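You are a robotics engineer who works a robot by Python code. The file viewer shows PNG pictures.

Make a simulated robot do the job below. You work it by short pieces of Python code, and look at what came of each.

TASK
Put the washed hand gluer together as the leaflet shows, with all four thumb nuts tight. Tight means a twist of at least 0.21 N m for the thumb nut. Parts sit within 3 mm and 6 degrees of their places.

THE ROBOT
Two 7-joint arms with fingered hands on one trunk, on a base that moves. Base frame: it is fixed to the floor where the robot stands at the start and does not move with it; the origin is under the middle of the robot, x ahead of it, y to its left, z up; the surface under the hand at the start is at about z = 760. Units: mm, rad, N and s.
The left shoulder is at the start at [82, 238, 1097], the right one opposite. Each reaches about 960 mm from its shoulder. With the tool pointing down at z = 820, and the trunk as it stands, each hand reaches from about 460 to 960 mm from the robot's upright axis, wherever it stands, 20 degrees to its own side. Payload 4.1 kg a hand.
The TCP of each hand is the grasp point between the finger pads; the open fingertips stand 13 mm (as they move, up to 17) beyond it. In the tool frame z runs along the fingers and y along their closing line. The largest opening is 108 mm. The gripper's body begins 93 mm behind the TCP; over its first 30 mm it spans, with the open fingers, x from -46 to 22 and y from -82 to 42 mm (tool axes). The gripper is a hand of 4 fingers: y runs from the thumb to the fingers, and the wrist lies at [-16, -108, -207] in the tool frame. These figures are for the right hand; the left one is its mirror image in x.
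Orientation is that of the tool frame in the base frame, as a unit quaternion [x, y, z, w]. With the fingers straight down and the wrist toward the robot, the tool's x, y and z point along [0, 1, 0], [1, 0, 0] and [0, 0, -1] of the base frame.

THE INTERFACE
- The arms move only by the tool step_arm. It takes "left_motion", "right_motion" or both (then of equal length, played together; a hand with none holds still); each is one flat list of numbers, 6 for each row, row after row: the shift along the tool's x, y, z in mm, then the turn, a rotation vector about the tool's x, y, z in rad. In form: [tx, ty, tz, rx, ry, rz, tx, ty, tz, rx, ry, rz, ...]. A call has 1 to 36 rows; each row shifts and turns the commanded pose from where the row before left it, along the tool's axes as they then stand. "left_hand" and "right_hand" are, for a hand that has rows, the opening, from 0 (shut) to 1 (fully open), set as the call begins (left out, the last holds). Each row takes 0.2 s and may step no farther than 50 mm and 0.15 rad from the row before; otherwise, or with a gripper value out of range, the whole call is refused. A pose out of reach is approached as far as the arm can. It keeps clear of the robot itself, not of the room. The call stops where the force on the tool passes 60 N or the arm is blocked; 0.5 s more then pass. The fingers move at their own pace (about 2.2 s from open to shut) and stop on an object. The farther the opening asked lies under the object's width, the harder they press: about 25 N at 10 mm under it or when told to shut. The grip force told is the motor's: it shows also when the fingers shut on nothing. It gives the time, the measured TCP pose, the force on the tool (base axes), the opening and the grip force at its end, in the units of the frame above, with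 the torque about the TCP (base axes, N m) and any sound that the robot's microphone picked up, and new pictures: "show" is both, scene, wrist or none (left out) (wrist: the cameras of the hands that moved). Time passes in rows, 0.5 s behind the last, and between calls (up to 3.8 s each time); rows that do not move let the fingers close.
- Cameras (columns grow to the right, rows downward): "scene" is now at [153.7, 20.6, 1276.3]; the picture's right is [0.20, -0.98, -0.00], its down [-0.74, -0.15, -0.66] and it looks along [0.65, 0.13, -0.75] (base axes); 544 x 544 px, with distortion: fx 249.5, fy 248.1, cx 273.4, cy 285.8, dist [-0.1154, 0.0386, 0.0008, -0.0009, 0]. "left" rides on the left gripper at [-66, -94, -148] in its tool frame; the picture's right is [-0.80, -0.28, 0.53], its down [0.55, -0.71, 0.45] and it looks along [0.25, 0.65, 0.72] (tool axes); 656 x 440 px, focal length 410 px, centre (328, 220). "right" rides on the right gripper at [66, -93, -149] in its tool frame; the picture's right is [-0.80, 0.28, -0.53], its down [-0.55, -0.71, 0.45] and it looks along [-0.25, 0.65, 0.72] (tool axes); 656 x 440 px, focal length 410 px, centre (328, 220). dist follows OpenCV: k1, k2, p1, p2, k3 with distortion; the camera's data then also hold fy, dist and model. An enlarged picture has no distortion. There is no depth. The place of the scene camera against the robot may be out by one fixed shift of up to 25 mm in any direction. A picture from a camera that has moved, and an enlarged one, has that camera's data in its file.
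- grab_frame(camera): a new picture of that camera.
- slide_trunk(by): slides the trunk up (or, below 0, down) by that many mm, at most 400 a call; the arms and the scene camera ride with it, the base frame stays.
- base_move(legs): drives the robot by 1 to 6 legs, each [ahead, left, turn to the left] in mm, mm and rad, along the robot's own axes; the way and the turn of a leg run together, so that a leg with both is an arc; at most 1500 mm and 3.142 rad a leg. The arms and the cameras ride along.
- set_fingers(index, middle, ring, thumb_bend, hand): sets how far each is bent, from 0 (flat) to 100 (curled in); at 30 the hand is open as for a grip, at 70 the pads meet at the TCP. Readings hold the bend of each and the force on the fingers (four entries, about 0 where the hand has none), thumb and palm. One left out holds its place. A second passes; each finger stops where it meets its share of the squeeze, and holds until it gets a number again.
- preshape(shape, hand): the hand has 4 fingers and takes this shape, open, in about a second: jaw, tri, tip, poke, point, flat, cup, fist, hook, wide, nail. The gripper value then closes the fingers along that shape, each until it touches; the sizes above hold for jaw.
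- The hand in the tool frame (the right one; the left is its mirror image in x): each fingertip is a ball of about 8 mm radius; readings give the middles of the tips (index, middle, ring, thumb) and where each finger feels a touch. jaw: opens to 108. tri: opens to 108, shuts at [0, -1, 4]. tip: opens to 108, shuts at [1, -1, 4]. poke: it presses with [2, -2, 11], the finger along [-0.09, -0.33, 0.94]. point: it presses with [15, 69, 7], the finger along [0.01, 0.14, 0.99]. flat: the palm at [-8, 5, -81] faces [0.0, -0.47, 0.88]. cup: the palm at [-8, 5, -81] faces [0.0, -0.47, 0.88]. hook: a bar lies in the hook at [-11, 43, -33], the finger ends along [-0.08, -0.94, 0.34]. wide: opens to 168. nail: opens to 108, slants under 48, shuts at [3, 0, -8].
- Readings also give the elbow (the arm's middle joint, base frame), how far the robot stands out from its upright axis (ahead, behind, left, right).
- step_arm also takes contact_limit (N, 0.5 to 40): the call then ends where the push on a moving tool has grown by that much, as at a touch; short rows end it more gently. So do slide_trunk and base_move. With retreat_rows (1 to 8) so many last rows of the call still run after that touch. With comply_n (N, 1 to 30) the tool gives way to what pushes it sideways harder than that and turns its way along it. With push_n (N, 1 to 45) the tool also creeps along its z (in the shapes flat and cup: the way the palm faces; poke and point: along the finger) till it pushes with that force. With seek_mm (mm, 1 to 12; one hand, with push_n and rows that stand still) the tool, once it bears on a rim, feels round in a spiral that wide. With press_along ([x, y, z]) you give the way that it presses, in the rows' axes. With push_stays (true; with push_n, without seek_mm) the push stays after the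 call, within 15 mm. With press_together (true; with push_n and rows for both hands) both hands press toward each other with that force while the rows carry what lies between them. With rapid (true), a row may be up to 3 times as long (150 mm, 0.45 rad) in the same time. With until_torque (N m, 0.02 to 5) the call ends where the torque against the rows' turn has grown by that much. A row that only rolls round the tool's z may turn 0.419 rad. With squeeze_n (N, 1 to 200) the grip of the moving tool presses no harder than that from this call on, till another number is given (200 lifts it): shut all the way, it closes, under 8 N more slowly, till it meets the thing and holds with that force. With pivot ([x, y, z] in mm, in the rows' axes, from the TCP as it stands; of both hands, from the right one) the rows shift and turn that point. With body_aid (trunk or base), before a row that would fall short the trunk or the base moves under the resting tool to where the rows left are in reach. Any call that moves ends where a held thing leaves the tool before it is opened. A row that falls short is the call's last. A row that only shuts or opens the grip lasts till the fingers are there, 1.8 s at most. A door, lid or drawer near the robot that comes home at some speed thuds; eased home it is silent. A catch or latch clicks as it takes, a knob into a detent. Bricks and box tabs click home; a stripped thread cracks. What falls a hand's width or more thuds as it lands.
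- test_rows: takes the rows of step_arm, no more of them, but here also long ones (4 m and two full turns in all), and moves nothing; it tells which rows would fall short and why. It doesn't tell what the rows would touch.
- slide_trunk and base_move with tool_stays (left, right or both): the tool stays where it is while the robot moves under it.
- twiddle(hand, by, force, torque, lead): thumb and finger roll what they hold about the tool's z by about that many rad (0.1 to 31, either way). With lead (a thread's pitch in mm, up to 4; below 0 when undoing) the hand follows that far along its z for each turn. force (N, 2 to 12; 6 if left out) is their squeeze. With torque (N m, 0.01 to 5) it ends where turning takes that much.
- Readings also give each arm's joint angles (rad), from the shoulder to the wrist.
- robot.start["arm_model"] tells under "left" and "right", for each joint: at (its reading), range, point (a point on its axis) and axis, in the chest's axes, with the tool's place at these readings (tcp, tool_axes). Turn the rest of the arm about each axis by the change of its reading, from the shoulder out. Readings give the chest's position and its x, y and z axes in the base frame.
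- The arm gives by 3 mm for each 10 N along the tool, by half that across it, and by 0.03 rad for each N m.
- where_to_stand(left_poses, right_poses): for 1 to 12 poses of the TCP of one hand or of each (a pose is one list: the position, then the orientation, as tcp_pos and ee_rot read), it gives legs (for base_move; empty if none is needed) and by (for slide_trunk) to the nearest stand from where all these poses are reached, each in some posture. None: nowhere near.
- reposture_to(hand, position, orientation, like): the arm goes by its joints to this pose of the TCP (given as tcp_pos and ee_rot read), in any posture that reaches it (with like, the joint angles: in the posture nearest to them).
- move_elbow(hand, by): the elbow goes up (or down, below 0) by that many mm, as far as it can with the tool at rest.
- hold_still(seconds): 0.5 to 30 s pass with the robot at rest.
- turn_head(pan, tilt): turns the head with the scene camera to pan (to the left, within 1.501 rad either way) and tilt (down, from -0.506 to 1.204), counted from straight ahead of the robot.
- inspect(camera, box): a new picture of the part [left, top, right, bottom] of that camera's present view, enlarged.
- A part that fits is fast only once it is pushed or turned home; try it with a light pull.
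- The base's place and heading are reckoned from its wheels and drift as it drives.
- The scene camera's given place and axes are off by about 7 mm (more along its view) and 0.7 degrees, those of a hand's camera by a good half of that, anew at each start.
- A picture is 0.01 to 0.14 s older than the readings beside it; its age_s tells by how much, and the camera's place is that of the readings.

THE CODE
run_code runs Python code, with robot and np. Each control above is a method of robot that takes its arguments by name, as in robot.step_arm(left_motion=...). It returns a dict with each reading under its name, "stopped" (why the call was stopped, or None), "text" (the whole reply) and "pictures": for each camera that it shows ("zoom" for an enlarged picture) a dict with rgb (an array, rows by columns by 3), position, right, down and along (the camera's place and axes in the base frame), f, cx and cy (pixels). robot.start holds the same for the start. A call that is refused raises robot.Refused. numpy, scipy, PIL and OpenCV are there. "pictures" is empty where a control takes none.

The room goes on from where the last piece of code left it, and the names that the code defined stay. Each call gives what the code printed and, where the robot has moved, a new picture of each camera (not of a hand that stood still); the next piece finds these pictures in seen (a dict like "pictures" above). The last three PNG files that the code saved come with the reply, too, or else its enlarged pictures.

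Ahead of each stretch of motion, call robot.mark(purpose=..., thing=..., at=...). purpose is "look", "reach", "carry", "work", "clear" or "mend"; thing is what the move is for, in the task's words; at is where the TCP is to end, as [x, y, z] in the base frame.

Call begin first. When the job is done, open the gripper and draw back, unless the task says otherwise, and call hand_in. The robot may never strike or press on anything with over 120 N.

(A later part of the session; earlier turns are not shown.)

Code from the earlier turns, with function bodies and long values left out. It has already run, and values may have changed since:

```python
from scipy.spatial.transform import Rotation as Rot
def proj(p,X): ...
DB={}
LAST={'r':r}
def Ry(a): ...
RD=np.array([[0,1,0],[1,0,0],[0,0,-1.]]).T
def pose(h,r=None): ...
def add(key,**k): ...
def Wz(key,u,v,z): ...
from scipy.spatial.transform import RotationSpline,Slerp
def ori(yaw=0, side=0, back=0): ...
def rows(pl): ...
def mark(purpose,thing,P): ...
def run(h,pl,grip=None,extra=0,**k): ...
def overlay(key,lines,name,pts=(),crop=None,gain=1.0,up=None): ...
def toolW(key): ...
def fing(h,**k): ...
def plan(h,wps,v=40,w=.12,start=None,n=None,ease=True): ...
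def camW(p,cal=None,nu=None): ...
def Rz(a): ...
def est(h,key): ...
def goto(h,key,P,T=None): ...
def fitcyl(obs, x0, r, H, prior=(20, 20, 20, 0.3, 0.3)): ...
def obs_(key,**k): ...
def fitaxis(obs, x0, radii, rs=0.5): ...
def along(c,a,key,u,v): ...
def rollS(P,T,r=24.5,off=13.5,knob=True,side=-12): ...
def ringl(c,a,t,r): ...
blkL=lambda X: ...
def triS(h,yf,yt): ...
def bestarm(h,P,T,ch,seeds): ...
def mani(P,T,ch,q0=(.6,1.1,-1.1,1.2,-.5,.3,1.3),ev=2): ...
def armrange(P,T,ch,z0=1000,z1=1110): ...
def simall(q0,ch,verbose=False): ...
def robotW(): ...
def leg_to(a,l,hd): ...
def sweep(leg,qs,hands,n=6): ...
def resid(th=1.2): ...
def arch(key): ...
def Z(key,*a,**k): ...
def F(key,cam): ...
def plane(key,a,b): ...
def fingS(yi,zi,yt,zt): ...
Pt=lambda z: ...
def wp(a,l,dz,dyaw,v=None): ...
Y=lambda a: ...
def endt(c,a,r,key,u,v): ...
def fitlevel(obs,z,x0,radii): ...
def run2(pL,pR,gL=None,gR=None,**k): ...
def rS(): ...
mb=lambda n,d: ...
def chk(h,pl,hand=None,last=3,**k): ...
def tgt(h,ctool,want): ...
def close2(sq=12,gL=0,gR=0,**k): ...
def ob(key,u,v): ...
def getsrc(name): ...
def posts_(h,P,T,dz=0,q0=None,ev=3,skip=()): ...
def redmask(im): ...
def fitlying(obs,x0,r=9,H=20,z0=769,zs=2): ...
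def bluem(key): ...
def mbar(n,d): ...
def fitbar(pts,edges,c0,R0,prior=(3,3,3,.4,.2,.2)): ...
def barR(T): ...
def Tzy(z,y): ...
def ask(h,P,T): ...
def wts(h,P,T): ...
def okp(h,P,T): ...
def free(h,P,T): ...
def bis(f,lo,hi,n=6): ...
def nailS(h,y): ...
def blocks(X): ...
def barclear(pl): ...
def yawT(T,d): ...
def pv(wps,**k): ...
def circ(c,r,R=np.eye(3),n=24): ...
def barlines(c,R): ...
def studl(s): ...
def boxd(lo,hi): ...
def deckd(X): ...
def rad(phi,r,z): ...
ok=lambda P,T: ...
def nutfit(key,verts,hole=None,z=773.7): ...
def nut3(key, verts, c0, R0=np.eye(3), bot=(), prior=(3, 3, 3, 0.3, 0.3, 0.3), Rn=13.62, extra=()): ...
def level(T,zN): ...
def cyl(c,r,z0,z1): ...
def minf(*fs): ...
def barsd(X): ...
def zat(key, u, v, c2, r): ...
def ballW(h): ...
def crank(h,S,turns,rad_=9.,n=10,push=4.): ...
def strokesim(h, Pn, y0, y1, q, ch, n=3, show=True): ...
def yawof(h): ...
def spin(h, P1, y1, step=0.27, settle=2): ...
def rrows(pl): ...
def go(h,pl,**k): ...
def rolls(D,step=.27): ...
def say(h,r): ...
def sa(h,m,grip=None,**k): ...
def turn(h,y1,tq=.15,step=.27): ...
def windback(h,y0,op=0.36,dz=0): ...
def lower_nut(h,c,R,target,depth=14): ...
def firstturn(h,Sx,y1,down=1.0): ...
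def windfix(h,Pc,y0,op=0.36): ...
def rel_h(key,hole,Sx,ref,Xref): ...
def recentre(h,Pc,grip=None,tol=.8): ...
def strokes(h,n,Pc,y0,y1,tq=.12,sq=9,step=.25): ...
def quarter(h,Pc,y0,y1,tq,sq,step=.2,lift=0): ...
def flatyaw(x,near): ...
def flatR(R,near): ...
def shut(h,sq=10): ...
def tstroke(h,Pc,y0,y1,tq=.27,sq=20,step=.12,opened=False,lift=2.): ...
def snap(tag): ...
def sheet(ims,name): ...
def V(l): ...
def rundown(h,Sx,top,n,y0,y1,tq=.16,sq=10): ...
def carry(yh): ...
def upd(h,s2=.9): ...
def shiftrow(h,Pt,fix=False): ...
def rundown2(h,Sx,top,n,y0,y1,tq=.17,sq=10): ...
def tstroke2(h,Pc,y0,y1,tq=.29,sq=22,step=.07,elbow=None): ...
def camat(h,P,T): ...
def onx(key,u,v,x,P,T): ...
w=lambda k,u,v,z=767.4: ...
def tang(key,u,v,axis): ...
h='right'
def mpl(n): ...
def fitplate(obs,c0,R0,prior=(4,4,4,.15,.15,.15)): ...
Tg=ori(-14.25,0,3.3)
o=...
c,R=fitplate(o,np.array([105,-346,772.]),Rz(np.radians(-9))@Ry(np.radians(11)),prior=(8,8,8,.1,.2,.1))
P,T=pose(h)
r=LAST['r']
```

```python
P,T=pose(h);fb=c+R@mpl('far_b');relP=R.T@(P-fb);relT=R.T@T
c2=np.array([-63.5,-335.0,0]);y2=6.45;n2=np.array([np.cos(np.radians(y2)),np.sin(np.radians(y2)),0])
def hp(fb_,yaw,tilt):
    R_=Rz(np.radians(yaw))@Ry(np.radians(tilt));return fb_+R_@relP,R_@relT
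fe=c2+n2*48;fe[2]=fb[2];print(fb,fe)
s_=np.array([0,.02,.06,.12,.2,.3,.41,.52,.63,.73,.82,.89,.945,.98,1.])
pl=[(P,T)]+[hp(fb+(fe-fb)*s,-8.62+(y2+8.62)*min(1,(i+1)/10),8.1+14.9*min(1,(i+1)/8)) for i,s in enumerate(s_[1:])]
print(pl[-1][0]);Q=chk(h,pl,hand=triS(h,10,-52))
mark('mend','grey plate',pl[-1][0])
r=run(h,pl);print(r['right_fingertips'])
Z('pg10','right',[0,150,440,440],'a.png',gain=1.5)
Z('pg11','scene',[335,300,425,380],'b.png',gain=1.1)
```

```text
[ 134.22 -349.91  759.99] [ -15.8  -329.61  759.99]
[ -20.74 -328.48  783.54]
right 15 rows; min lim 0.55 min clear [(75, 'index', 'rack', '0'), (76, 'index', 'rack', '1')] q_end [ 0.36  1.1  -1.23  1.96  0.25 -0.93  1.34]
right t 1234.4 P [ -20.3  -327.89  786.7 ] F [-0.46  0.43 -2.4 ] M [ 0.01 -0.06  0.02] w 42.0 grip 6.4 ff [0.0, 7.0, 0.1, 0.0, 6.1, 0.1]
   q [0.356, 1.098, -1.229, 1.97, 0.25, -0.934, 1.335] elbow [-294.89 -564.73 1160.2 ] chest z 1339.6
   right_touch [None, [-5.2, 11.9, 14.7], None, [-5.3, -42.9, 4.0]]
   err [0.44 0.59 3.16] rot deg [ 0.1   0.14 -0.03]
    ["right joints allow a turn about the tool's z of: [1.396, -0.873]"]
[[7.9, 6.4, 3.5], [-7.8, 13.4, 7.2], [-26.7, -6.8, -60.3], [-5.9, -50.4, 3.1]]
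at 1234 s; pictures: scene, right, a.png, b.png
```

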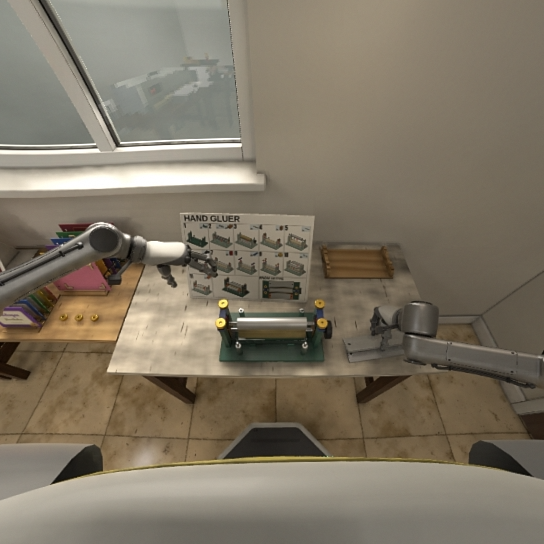

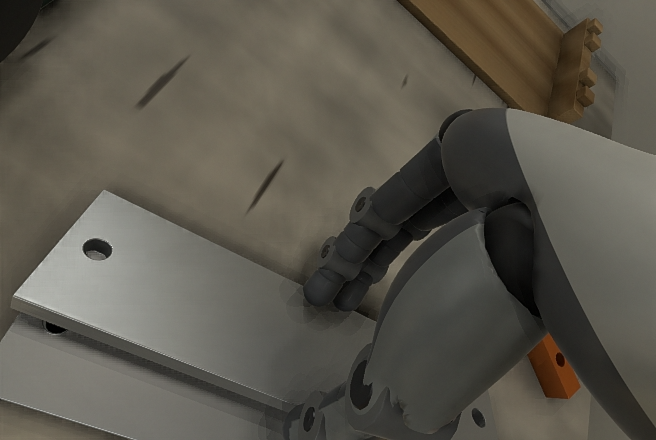

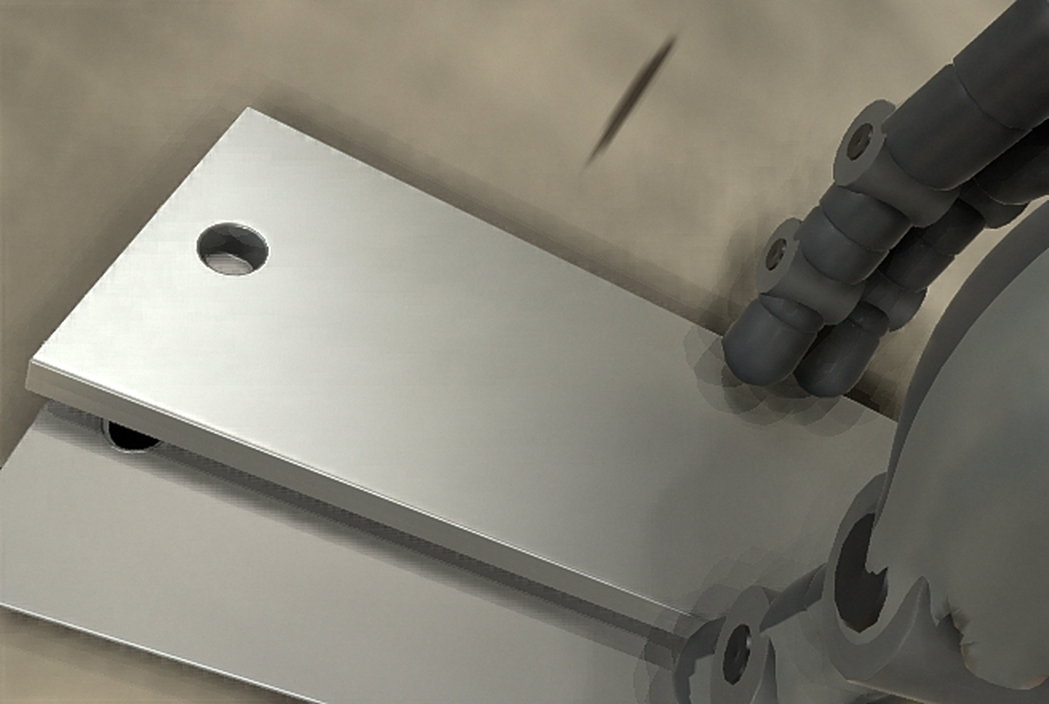

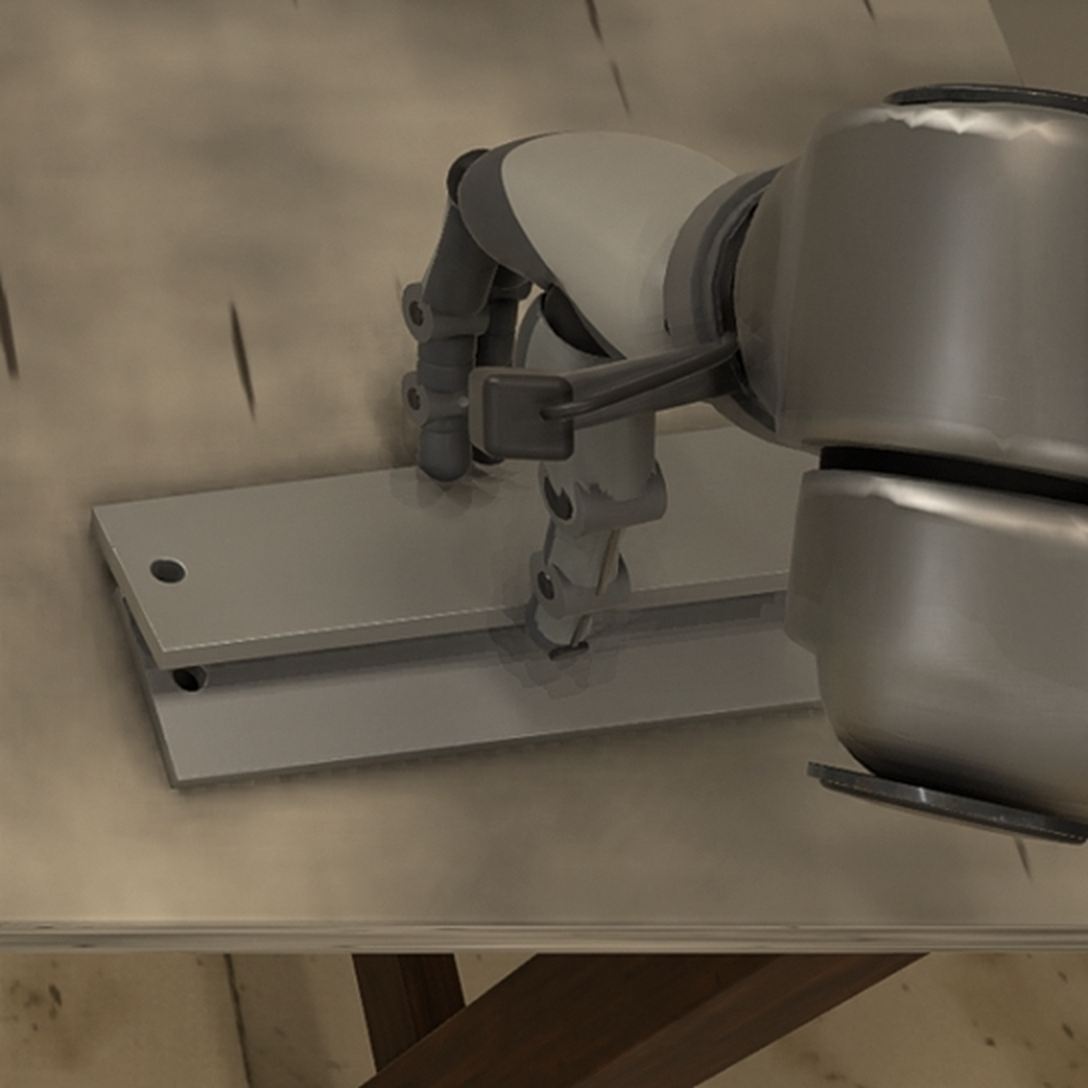

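```python
P9,T9=np.array([124.,-346.4,781.5]),Tg
for n,u,v,x in[('MCP',402,42,12),('IP',494,167,5),('ball',527,236,-5.9),('nail0',566,203,-5.9),('nail1',572,250,-5.9),('dors',540,150,-5)]:print('pg9',n,onx('pg9',u,v,x,P9,T9))
P7=np.array([124.6,-346,772.4])
for n,u,v,x in[('MCP',418,78,12),('IP',535,181,4),('ball',594,236,-7.2),('nail0',626,200,-7.2),('nail1',641,243,-7.2)]:print('pg7',n,onx('pg7',u,v,x,P7,T9))
o=[('pg10','hL',233,249),('pg10','fL',248,107),('pg10','nL',31,360),('pg10','nL_b',25,390),('pg10','far',720,333),('pg10','far',895,420),('pg10','near',690,613),('pg10','near_b',680,638),
('pg11','hL',168,571),('pg11','fL',93,507),('pg11','nL',159,653),('pg11','nL_b',161,670),('pg11','near',785,571),('pg11','far',730,428)]
c,R=fitplate(o,np.array([-39,-332,778.]),Rz(np.radians(6.45))@Ry(np.radians(23)),prior=(8,8,8,.1,.2,.1))
for n in('fL_b','fR_b','nL_b','nR_b'):print(n,(c+R@mpl(n)).round(1))
o=[('pg11','nL',176,780),('pg11','near',820,701),('pg11','hL',189,676),('pg10','near',2,605),('pg10','near',315,700),('pg10','left',2,465),('pg10','left',44,405)]
cp2,Rp2=fitplate(o,np.array([-63.5,-335,767.4]),Rz(np.radians(6.45)),prior=(4,4,.3,.002,.002,.05))
```

```text
pg9 MCP [ 12.  -52.  -55.9]
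pg9 IP [  5.  -53.8 -18.2]
pg9 ball [ -5.9 -48.8   5.8]
pg9 nail0 [ -5.9 -60.    1.8]
pg9 nail1 [ -5.9 -56.3  13.1]
pg9 dors [ -5.  -60.7 -12.7]
pg7 MCP [ 12.  -51.4 -56.4]
pg7 IP [  4.  -60.  -20.3]
pg7 ball [ -7.2 -61.7   3.2]
pg7 nail0 [ -7.2 -71.6  -2.1]
pg7 nail1 [ -7.2 -70.2   9. ]
centre [ -38.38 -331.86  780.93] rot(a,l,z) [-3.18 23.    5.76] sd [0.13 0.08 0.43] [0.23 0.21 0.08] res [ 0.1  0.2  0.3  0.6 -0.4 -0.  -0.3  0.4  0.3  0.1  0.8  0.5 -0.2  0.4]
   holes(bottom) [ -51.6 -237.   770.9] [ -30.8 -427.8  777.5]
fL_b [ -27.3 -222.7  759.5]
fR_b [  -3.8 -437.3  766.9]
nL_b [ -78.6 -227.5  781.5]
nR_b [ -55.1 -442.1  788.9]
centre [ -64.12 -335.35  767.37] rot(a,l,z) [-0.03  0.01  6.41] sd [0.13 0.11 0.23] [0.1  0.11 0.08] res [ 0.5 -0.1  0.   0.4  0.1 -0.1 -0.2]
   holes(bottom) [ -74.8 -240.   760. ] [ -53.4 -430.8  760.1]
at 1234 s; pictures: none, as the robot has not moved
```

```python
P,T=pose(h);ax=Rz(np.radians(6.2))[:,1]
ct=cp2+n2*16+[0,0,7.5]
def hq(c_,tilt):
    D=Rot.from_rotvec(ax*np.radians(tilt-23)).as_matrix();return c_+D@(P-c),D@T
pl=[(P,T),hq(c+[-.5,0,.3],20),hq(c+[-2.5,0,0],14),hq(c+[-5.5,-.5,-1.2],8),hq(ct+[1.2,0,2.8],3),hq(ct+[0,0,1],.5),hq(ct+[0,0,-.3],0)]
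print(ct,pl[-1][0]);mark('mend','grey plate',pl[-1][0])
r=run(h,pl);print(r['right_fingertips'])
r=fing(h,index=64,middle=64,thumb_bend=29)
Z('pg12','right',[0,150,440,440],'a.png',gain=1.5)
Z('pg13','scene',[335,310,425,380],'b.png',gain=1.1)
```

```text
[ -48.23 -333.55  774.87] [ -33.84 -329.99  787.08]
STOPPED: stopped in row 6 (right hand): the held thing left the tool; the commanded pose is now the measured one
right t 1236.3 P [ -36.5  -330.23  789.3 ] F [-0.06 -0.85  0.2 ] M [-0.01  0.08  0.  ] w 43.3 grip 7.9 ff [0.0, 6.6, 0.0, 0.0, 9.2, 0.1]
   q [-0.009, 1.035, -0.998, 1.902, -0.468, -0.73, 1.63] elbow [-402.3  -560.31 1119.3 ] chest z 1339.8
   right_touch [None, [-4.9, 11.7, 15.0], None, [-4.3, -46.7, 7.2]]
   err [-2.66 -0.24  2.22] rot deg [-0.16  0.81  0.07]
    ["right joints allow a turn about the tool's z of: [2.443, -5.585]", 'stopped in row 6 (right hand): the held thing left the tool; the commanded pose is now the measured one']
[[8.3, 6.6, 3.4], [-8.6, 13.1, 5.5], [-26.7, -6.8, -60.3], [-5.9, -50.4, 3.1]]
right t 1237.4 P [ -36.46 -330.14  789.5 ] F [ 0.12 -0.71  0.  ] M [-0.03 -0.01 -0.01] w 69.4 grip 0.1 ff [0.1, 0.0, 0.0, 0.1, 0.0, 0.1]
   q [-0.01, 1.033, -0.997, 1.899, -0.475, -0.726, 1.632] elbow [-397.82 -558.17 1119.7 ] chest z 1339.9
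   bend [64.0, 64.0, 95.0, 27.0] tips [[7.9, 16.1, 4.3], [-9.8, 15.8, 4.2], [-26.7, -6.8, -60.3], [-8.0, -66.7, 0.4]]
at 1237 s; pictures: scene, right, a.png, b.png
```

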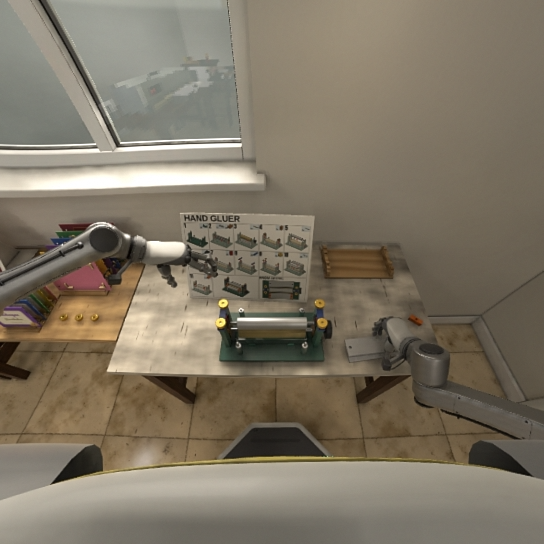

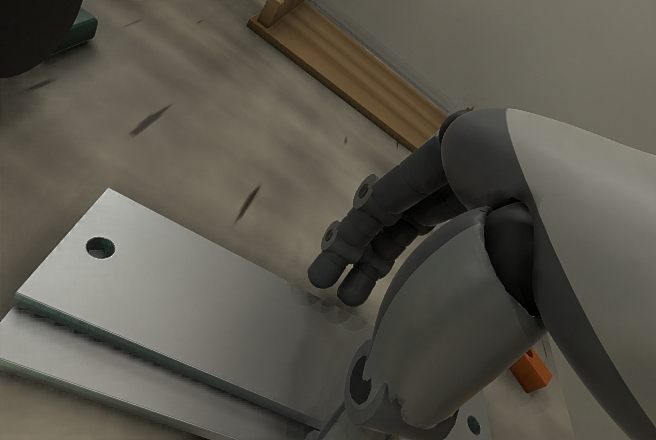

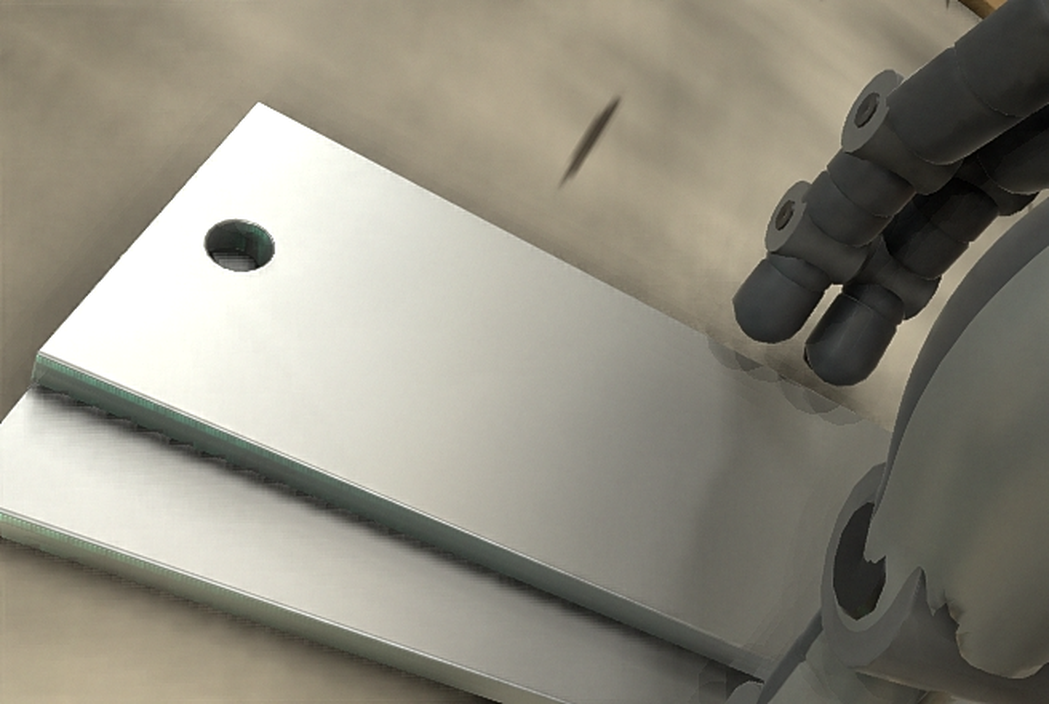

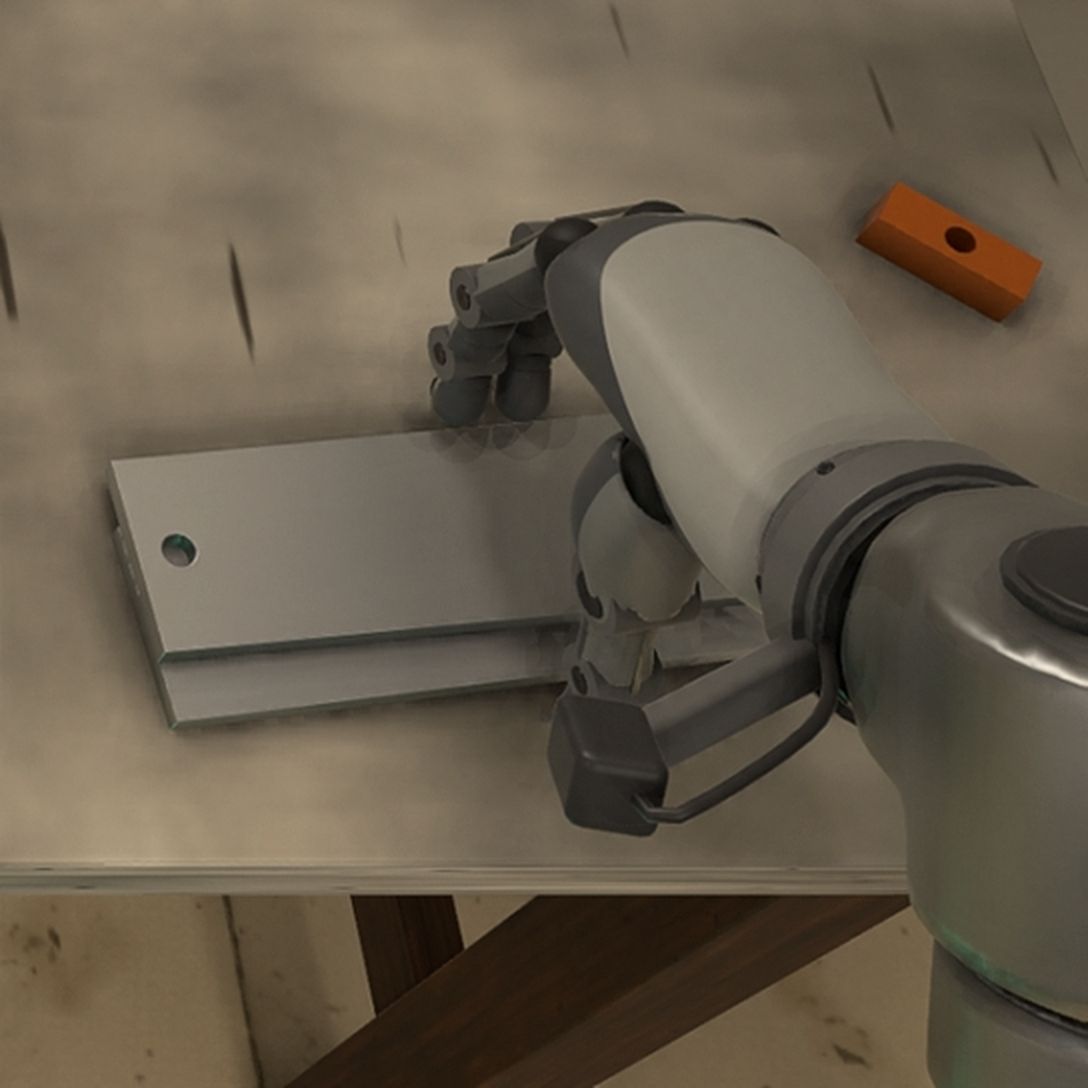

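```python
o=[('pg12','hL',240,245),('pg12','fL',259,102),('pg12','nL',38,351),('pg12','far',600,279),('pg12','far',700,331),('pg12','near',400,516),('pg12','near',760,680),
('pg13','hL',178,549),('pg13','fL',111,461),('pg13','nL',160,654),('pg13','near',570,614),('pg13','far',600,414)]
c,R=fitplate(o,ct,Rz(np.radians(6.4)),prior=(8,8,1,.003,.003,.1))
o=[('pg13','nL',170,722),('pg13','near',550,681),('pg12','near',2,511),('pg12','near',510,694),('pg12','left',2,423)]
cp2,Rp2=fitplate(o,cp2,Rp2,prior=(4,4,.3,.002,.002,.05))
P,T=pose(h)
for t in LAST['r']['right_fingertips']:print((R.T@(P+T@np.array(t)-c)).round(1))
print(Rp2.T@(c-cp2))
```

```text
centre [ -50.27 -334.87  774.63] rot(a,l,z) [-0.31 -0.81  4.31] sd [0.17 0.09 0.3 ] [0.15 0.15 0.09] res [ 0.8  0.5  1.1 -0.7 -0.9  0.5  2.2  0.3  1.1  1.1 -0.5 -0.8]
   holes(bottom) [ -57.4 -239.2  766.8] [ -43.  -430.6  767.9]
centre [ -64.8  -336.16  766.28] rot(a,l,z) [-0.35 -0.08  5.22] sd [0.19 0.16 0.27] [0.11 0.11 0.14] res [ 1.1  0.1 -0.3 -0.3 -1. ]
   holes(bottom) [ -73.5 -240.6  758.4] [ -56.1 -431.8  759.6]
[31.4 10.5 13.3]
[30.  -7.1 12.9]
[ -4.  -23.6  72.3]
[-51.7  -0.    3.2]
[14.59 -0.09  8.34]
at 1237 s; pictures: none, as the robot has not moved
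```

```python
for n in['camT','toolW','toolof']:print(getsrc(n))
ks=[k for k in DB if DB[k]['cam']=='right'];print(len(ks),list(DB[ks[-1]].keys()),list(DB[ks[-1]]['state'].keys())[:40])
```

```text
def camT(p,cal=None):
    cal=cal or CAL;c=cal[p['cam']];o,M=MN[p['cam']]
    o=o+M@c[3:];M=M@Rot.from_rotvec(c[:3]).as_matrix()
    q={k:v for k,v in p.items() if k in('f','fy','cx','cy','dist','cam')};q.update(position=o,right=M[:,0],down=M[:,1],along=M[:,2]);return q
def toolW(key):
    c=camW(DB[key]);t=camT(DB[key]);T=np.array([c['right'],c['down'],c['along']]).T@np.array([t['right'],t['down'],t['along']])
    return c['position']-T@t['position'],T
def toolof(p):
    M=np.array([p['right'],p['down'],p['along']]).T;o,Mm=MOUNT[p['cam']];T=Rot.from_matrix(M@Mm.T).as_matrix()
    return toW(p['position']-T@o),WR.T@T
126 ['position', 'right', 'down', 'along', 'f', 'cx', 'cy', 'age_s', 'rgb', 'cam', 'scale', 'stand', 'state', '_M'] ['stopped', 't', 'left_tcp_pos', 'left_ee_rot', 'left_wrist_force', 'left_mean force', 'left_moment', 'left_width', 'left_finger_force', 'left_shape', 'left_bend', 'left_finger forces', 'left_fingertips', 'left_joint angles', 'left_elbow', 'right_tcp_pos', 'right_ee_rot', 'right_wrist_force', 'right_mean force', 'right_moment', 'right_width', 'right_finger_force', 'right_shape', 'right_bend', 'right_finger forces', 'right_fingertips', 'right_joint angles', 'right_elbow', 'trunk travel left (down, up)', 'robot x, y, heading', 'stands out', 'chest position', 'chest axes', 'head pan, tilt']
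at 1237 s; pictures: none, as the robot has not moved
```

```python
o=[('pg12','hL',240,245),('pg12','fL',259,102),('pg12','nL',38,351),('pg12','far',600,279),('pg12','far',700,331),('pg12','near',400,516),('pg12','near',760,680),('pg12','nL_b',33,382)]
Z('pg14','right',[440,380,520,440],'a.png',gain=1.5)
c,R=fitplate(o,ct,Rz(np.radians(6.)),prior=(8,8,3,.01,.01,.1))
Pt,Tt=toolW('pg12');print(Pt,P,np.degrees(Rot.from_matrix(Tt@T.T).as_rotvec()))
for t in LAST['r']['right_fingertips']:print((R.T@(Pt+Tt@np.array(t)-c)).round(1))
print(proj(camW(DB['pg14']),c+R@mpl('hR')),DB['pg14']['scale'])
```

```text
centre [ -52.28 -336.06  776.81] rot(a,l,z) [-0.45 -1.7   3.54] sd [0.48 0.23 0.79] [0.34 0.46 0.2 ] res [ 0.5  1.   0.8 -0.2 -0.5  0.   0.9  0.7]
   holes(bottom) [ -58.  -240.3  768.7] [ -46.1 -431.9  770.4]
[ -34.98 -332.38  788.94] [ -36.46 -330.14  789.5 ] [-0.07 -0.2  -0.05]
[34.8  9.6 10. ]
[33.6 -8.   9.6]
[  0.6 -25.   69.4]
[-48.3  -2.    0.9]
[314.62 398.85] 1.6
at 1237 s; pictures: a.png
```

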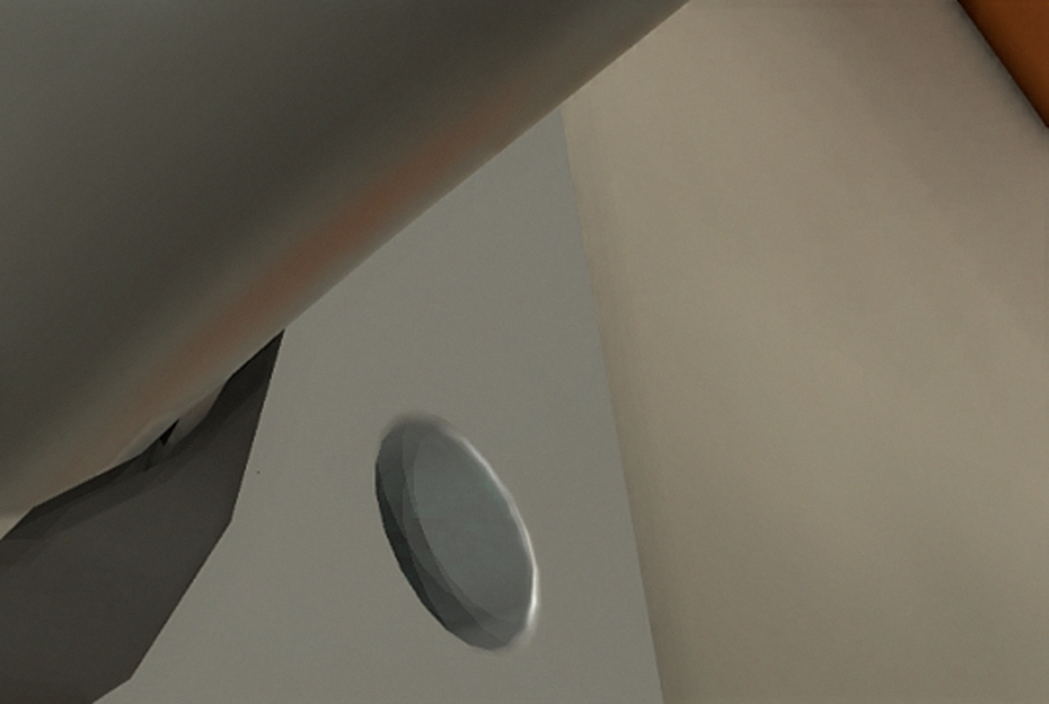

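```python
o=[('pg12','hL',240,245),('pg14','hR',457,532),('pg14','right',566,110),('pg14','right',662,700),('pg12','fL',259,102),('pg12','nL',38,351),('pg12','far',600,279),('pg12','far',700,331),('pg12','near',400,516),('pg12','near',760,680),('pg12','nL_b',33,382)]
c,R=fitplate(o,ct,Rz(np.radians(6.)),prior=(8,8,3,.02,.02,.1))
for k,n,u,v in o:
    X=Wz(k,u,v,c[2]-(7.5 if n.endswith('_b') else 0));print(n,(R.T@(X-c)).round(1))
im=overlay('pg12',[[c+R@mpl(n) for n in('fR','fL','nL','nR')],[c+R@mpl(n) for n in('nL','nL_b','nR_b')]],'a.png',gain=1.3)
```

```text
centre [ -50.11 -335.42  774.98] rot(a,l,z) [-0.38 -2.38  4.33] sd [0.21 0.19 0.34] [0.21 0.4  0.15] res [ 0.5  1.2  0.5 -0.3  0.3  1.   0.  -0.1  0.4  2.1  0.4]
   holes(bottom) [ -57.  -239.7  766.9] [ -42.6 -431.2  768.5]
hL [ 0.1 96.1  0.8]
hR [  2.  -97.7  -0.9]
right [  26.  -109.7   -2. ]
right [  -1.1 -109.5   -0.9]
fL [ 27.8 108.1  -0.3]
nL [-27.8 107.6   2. ]
far [28.7 40.5 -0.8]
far [28.9 17.5 -1.1]
near [-29.2  56.    1.7]
near [-30.8  -7.4   1.2]
nL_b [-28.6 107.2  -5.4]
at 1237 s; pictures: a.png
```

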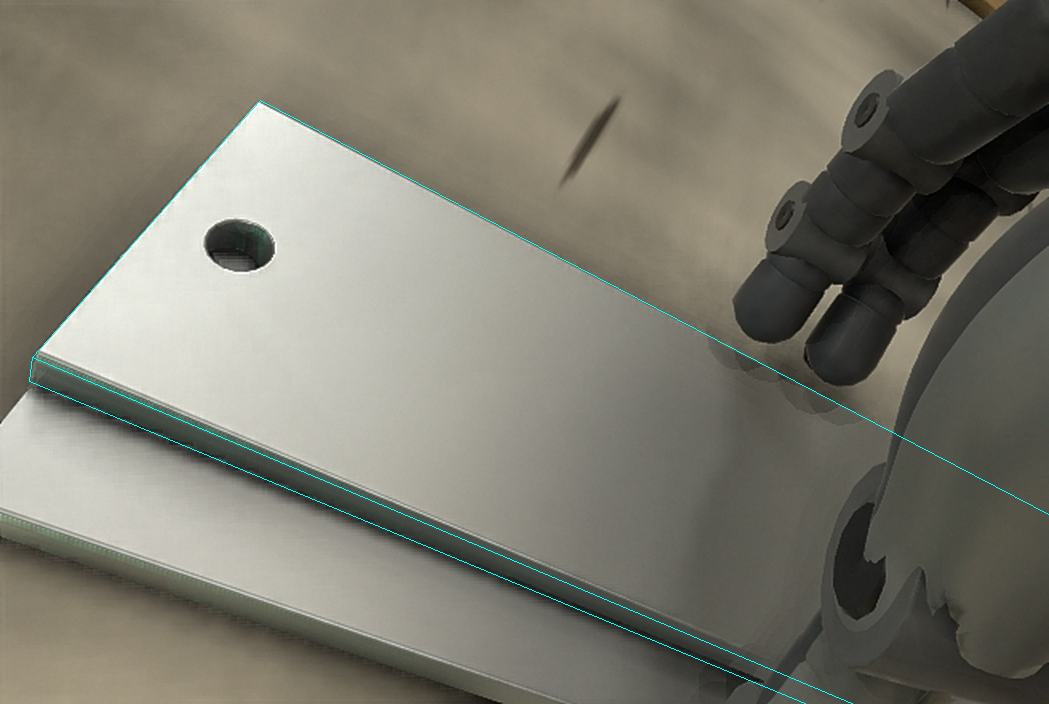

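```python
o=[('pg12','hL',240,245),('pg14','hR',457,532),('pg14','right',566,110),('pg14','right',662,700),('pg12','fL',259,102),('pg12','nL',38,351),('pg12','far',600,281),('pg12','far',700,333),('pg12','near',400,501),('pg12','near',760,651),('pg12','near_b',760,682),('pg12','nL_b',33,382)]
c,R=fitplate(o,ct,Rz(np.radians(6.)),prior=(8,8,3,.02,.02,.1))
for t in LAST['r']['right_fingertips']:print((R.T@(Pt+Tt@np.array(t)-c)).round(1))
print('hand in plate',np.degrees(Rot.from_matrix(R.T@Tt@RD.T).as_rotvec()))
```

```text
centre [ -49.62 -335.69  775.74] rot(a,l,z) [-0.25  0.66  4.77] sd [0.21 0.19 0.35] [0.21 0.38 0.15] res [ 0.3  0.  -0.3  0.2  0.2  0.2  0.1  0.1 -0.3 -0.5  0.6  0.5]
   holes(bottom) [ -57.7 -240.1  768.1] [ -41.7 -431.4  768.8]
[31.8  8.8 12.5]
[30.3 -8.9 12.1]
[ -5.5 -24.7  70.6]
[-51.   -1.1  -0. ]
hand in plate [  1.01 -11.13  -4.13]
at 1237 s; pictures: none, as the robot has not moved
```

```python
Rl=Rz(np.radians(4.7));cl=c.copy()
Tg=ori(4.7-5.4,0,-1.5)
# place: thumb ball (loaded y=-60.3) at plate x=-33.3, z=+0.6
Pg=cl+Rl@np.array([-33.3,0,.7])-Tg@np.array([-7.5,-60.3,1.6])
for t in([8,16,4.3],[-9.8,15.8,4.2],[-8,-66.7,.4],[8,6.5,2.8],[-9.8,6.5,2.8]):print((Rl.T@(Pg+Tg@np.array(t)-cl)).round(1))
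mark('reach','grey plate',Pg)
Tm=Slerp([0,1],Rot.from_matrix([Tt,Tg]))(.45).as_matrix()
pl=plan(h,[((Pt+Pg)/2+[2.5,0,2.5],Tm,6),(Pg,Tg,4)],w=.06,start=(Pt,Tt))
r=run(h,pl);print(r['right_finger forces'])
Z('pg15','right',[0,150,440,440],'a.png',gain=1.3)
```

```text
[44.   8.3 -4. ]
[42.2 -9.4 -3.9]
[-39.7   0.1   2.1]
[34.6  9.1 -2.2]
[32.9 -8.6 -2.2]
right t 1239.1 P [ -22.2  -327.47  776.8 ] F [-1.84  0.06  0.7 ] M [0.01 0.04 0.02] w 62.5 grip 0.6 ff [0.0, 0.0, 0.1, 0.0, 1.2, 0.1]
   q [0.183, 1.056, -1.127, 1.922, -0.086, -0.84, 1.468] elbow [-340.87 -560.86 1134.3 ] chest z 1339.9
   right_touch [None, None, None, [-7.2, -54.7, 4.2]]
   err [0.2  4.18 0.34] rot deg [ 0.2  -0.14  0.21]
    ["right joints allow a turn about the tool's z of: [2.269, -5.76]"]
[0.0, 0.0, 0.1, 0.0, 1.2, 0.1]
at 1239 s; pictures: scene, right, a.png
```

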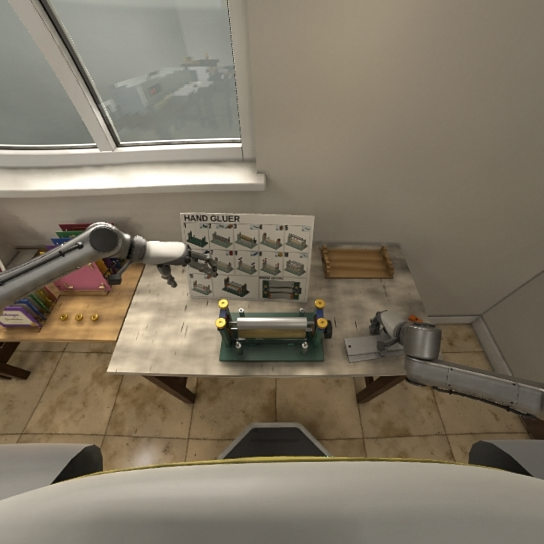

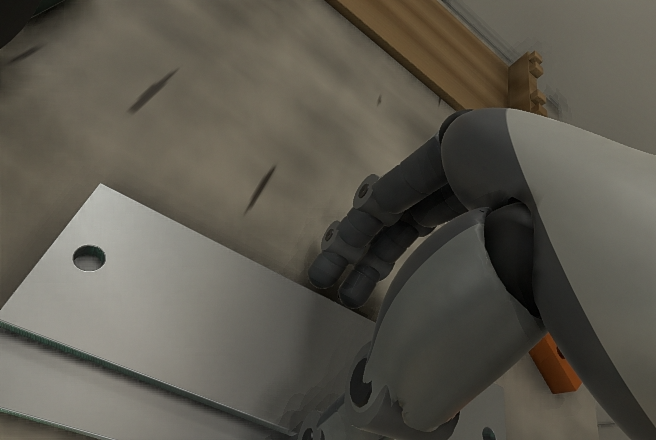

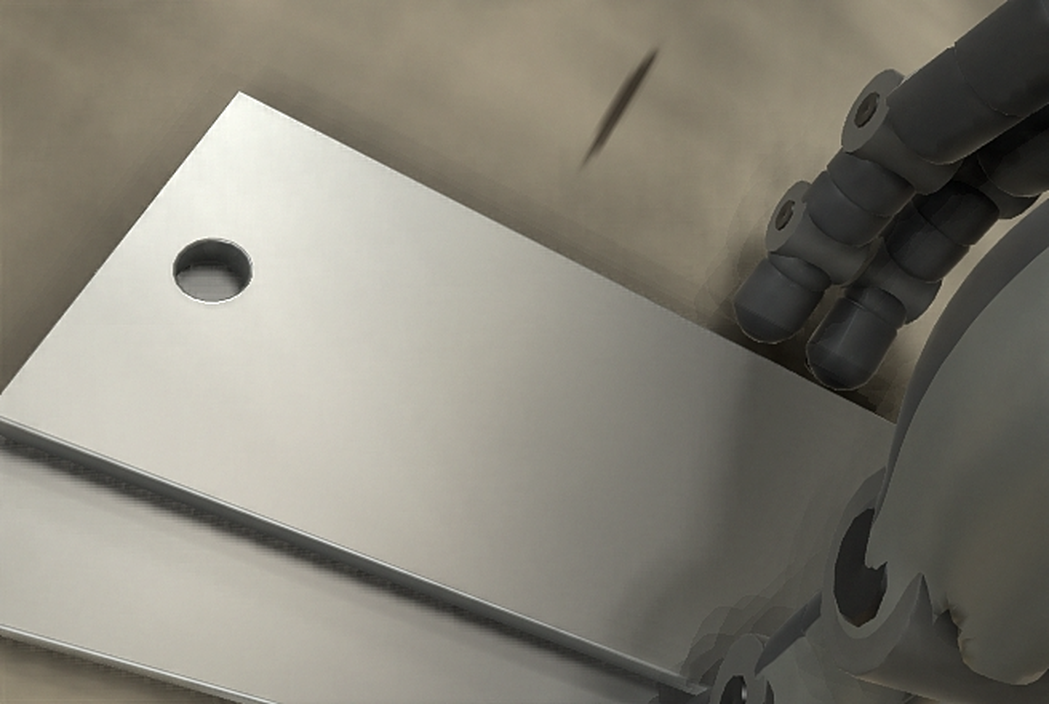

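```python
Z('pg16','right',[450,390,530,440],'a.png',gain=1.5)
print(r['right_fingertips'],r['right_bend'])
```

```text
[[7.9, 16.1, 4.3], [-9.8, 15.8, 4.2], [-26.7, -6.8, -60.3], [-7.2, -60.0, 0.2]] [64.0, 64.0, 95.0, 34.0]
at 1239 s; pictures: a.png
```

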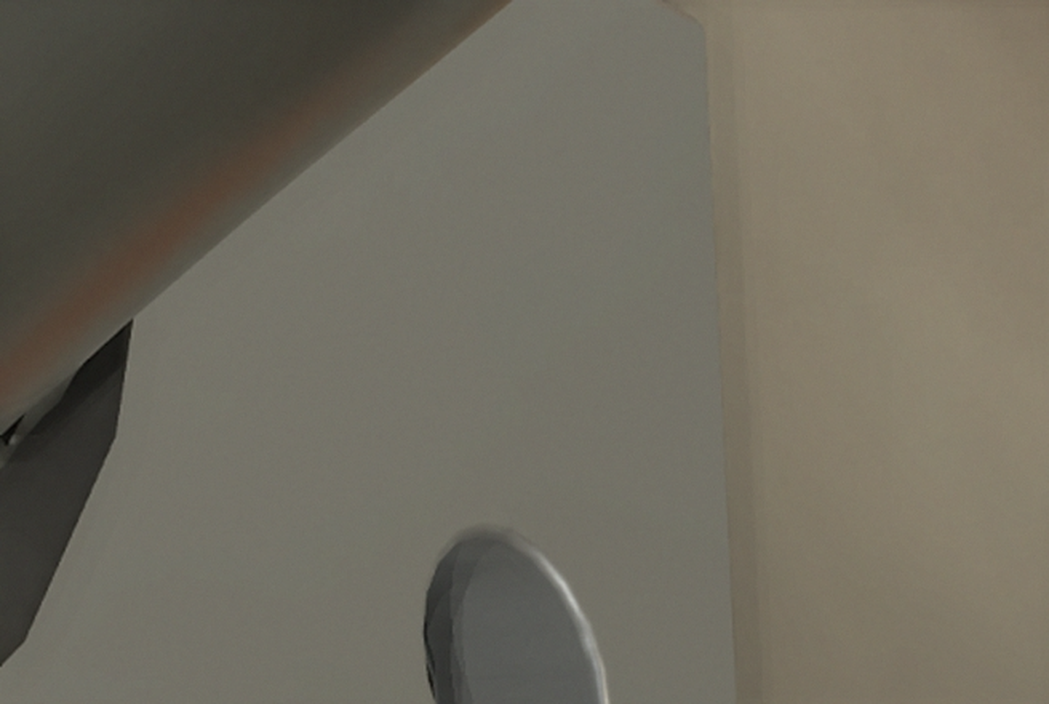

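```python
o=[('pg15','hL',213,270),('pg16','hR',517,648),('pg16','right',708,60),('pg16','right',736,700),('pg15','fL',240,92),('pg15','left',2,393),('pg15','far',600,273),('pg15','far',895,423),('pg15','near',2,416),('pg15','near',680,680)]
c,R=fitplate(o,cl,Rl,prior=(8,8,3,.01,.01,.1))
Pt,Tt=toolW('pg15')
for t in LAST['r']['right_fingertips']+[[-7.2,-54.7,4.2]]:print((R.T@(Pt+Tt@np.array(t)-c)).round(1))
print('hand in plate',np.degrees(Rot.from_matrix(R.T@Tt@RD.T).as_rotvec()))
```

```text
centre [ -46.42 -333.36  774.66] rot(a,l,z) [-0.55  0.09  4.71] sd [0.14 0.17 0.34] [0.2  0.39 0.1 ] res [ 0.1  0.4  0.   0.1  0.1 -0.1 -0.1  0.1 -0.3  0.6]
   holes(bottom) [ -54.3 -237.8  766.4] [ -38.5 -429.1  768.3]
[41.1  8.1 -3.6]
[39.2 -9.5 -3.7]
[ 16.5 -25.2  61. ]
[-35.9  -0.2   1.9]
[-30.7  -0.6  -2.3]
hand in plate [ 0.72  1.12 -5.09]
at 1239 s; pictures: none, as the robot has not moved
```

```python
r=sa(h,[0,-.8,1.6,0,0,0.]);print(r['right_finger forces'],r.get('right_touch'))
r=fing(h,index=71,middle=71,thumb_bend=46)
if r['right_finger forces'][4]<12:
    r=sa(h,[0.]*18);print(r['right_finger forces'],r.get('right_touch'),r['right_fingertips'])
Z('pg17','right',[0,150,440,440],'a.png',gain=1.3)
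```

```text
t 1240 P [ -22.8 -327.8  776.7] yaw -0 F [-0.5, -0.4, 3.6] Mz -0.04 w 60.1 ff 0.1 4.5 q [ 0.2  1.1 -1.1  1.9 -0.1 -0.8  1.5] 
[0.1, 0.0, 0.0, 0.0, 4.5, 0.0] [None, None, None, [-6.6, -55.4, 8.1]]
right t 1241.1 P [ -24.26 -328.41  775.6 ] F [0.4  0.15 0.5 ] M [ 0.02  0.09 -0.02] w 53.4 grip 14.8 ff [4.9, 8.6, 0.1, 0.0, 15.1, 0.0]
   q [0.182, 1.056, -1.129, 1.918, -0.084, -0.838, 1.468] elbow [-340.86 -561.08 1134.6 ] chest z 1340.5
   right_touch [[7.2, 0.0, 3.6], [-12.9, 1.7, 3.2], None, [-7.1, -56.1, 1.0]]
   bend [71.0, 71.0, 95.0, 35.0] tips [[8.1, 6.0, 4.2], [-12.8, 6.7, 2.9], [-26.7, -6.8, -60.3], [-7.5, -60.5, 1.3]]
at 1241 s; pictures: scene, right, a.png
```

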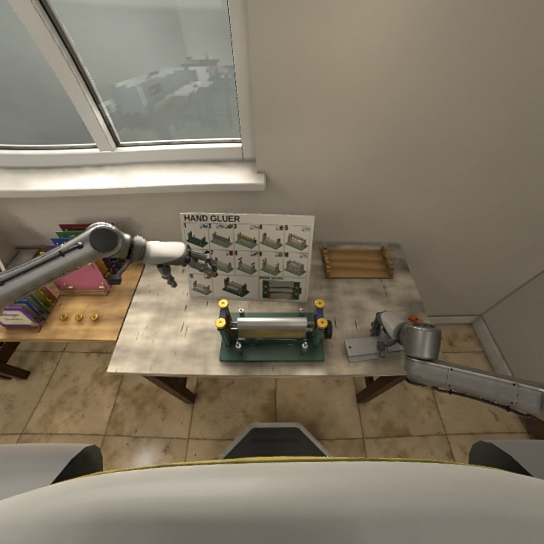

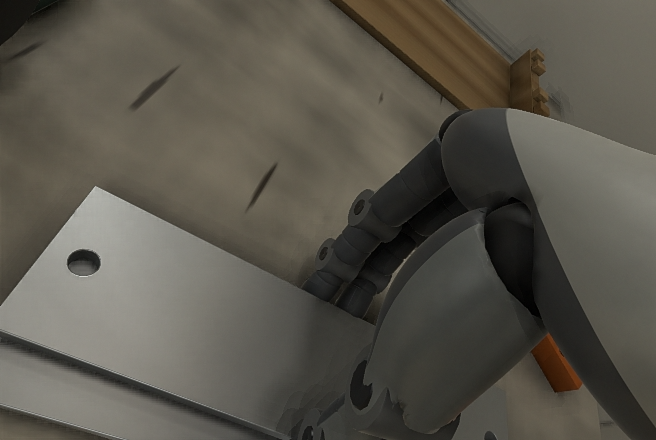

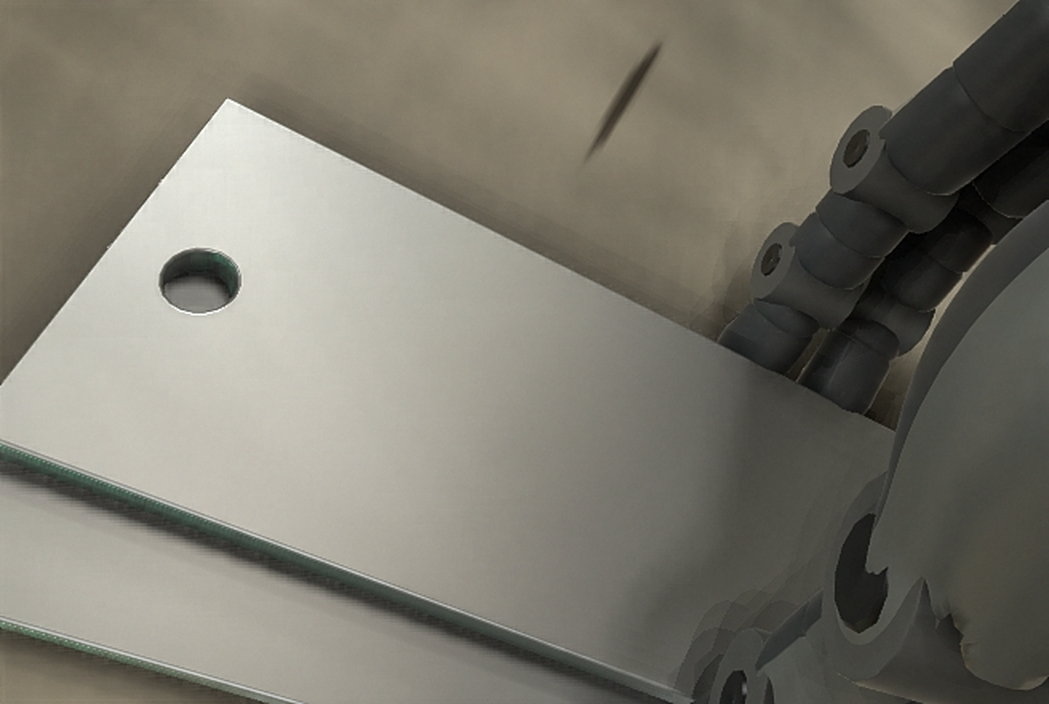

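```python
P,T=pose(h);mark('carry','grey plate',P+[0,0,12])
r=sa(h,rows([(P+[0,0,z],T) for z in(0,1.5,4,8,12)])+[0.]*6);print(r['right_finger forces'],r.get('right_touch'),r['right_fingertips'],r['right_moment'])
Z('pg18','right',[0,150,440,440],'a.png',gain=1.3)
Z('pg19','right',[450,390,530,440],'b.png',gain=1.5)
```

```text
t 1242 P [ -22.2 -331.2  787. ] yaw -0 F [-0.4, -0.8, -2.7] Mz 0.0 w 53.8 ff 3.4 9.0 q [ 0.2  1.1 -1.1  2.  -0.1 -0.9  1.5] 
[3.4, 5.7, 0.0, 0.1, 9.0, 0.0] [[10.6, 2.1, 3.2], [-12.4, 3.5, 5.3], None, [-6.1, -53.0, -0.7]] [[10.9, 6.7, 2.7], [-10.3, 9.5, 4.9], [-26.7, -6.8, -60.3], [-7.4, -59.0, 2.5]] [0.02, -0.06, 0.0]
at 1242 s; pictures: scene, right, a.png, b.png
```

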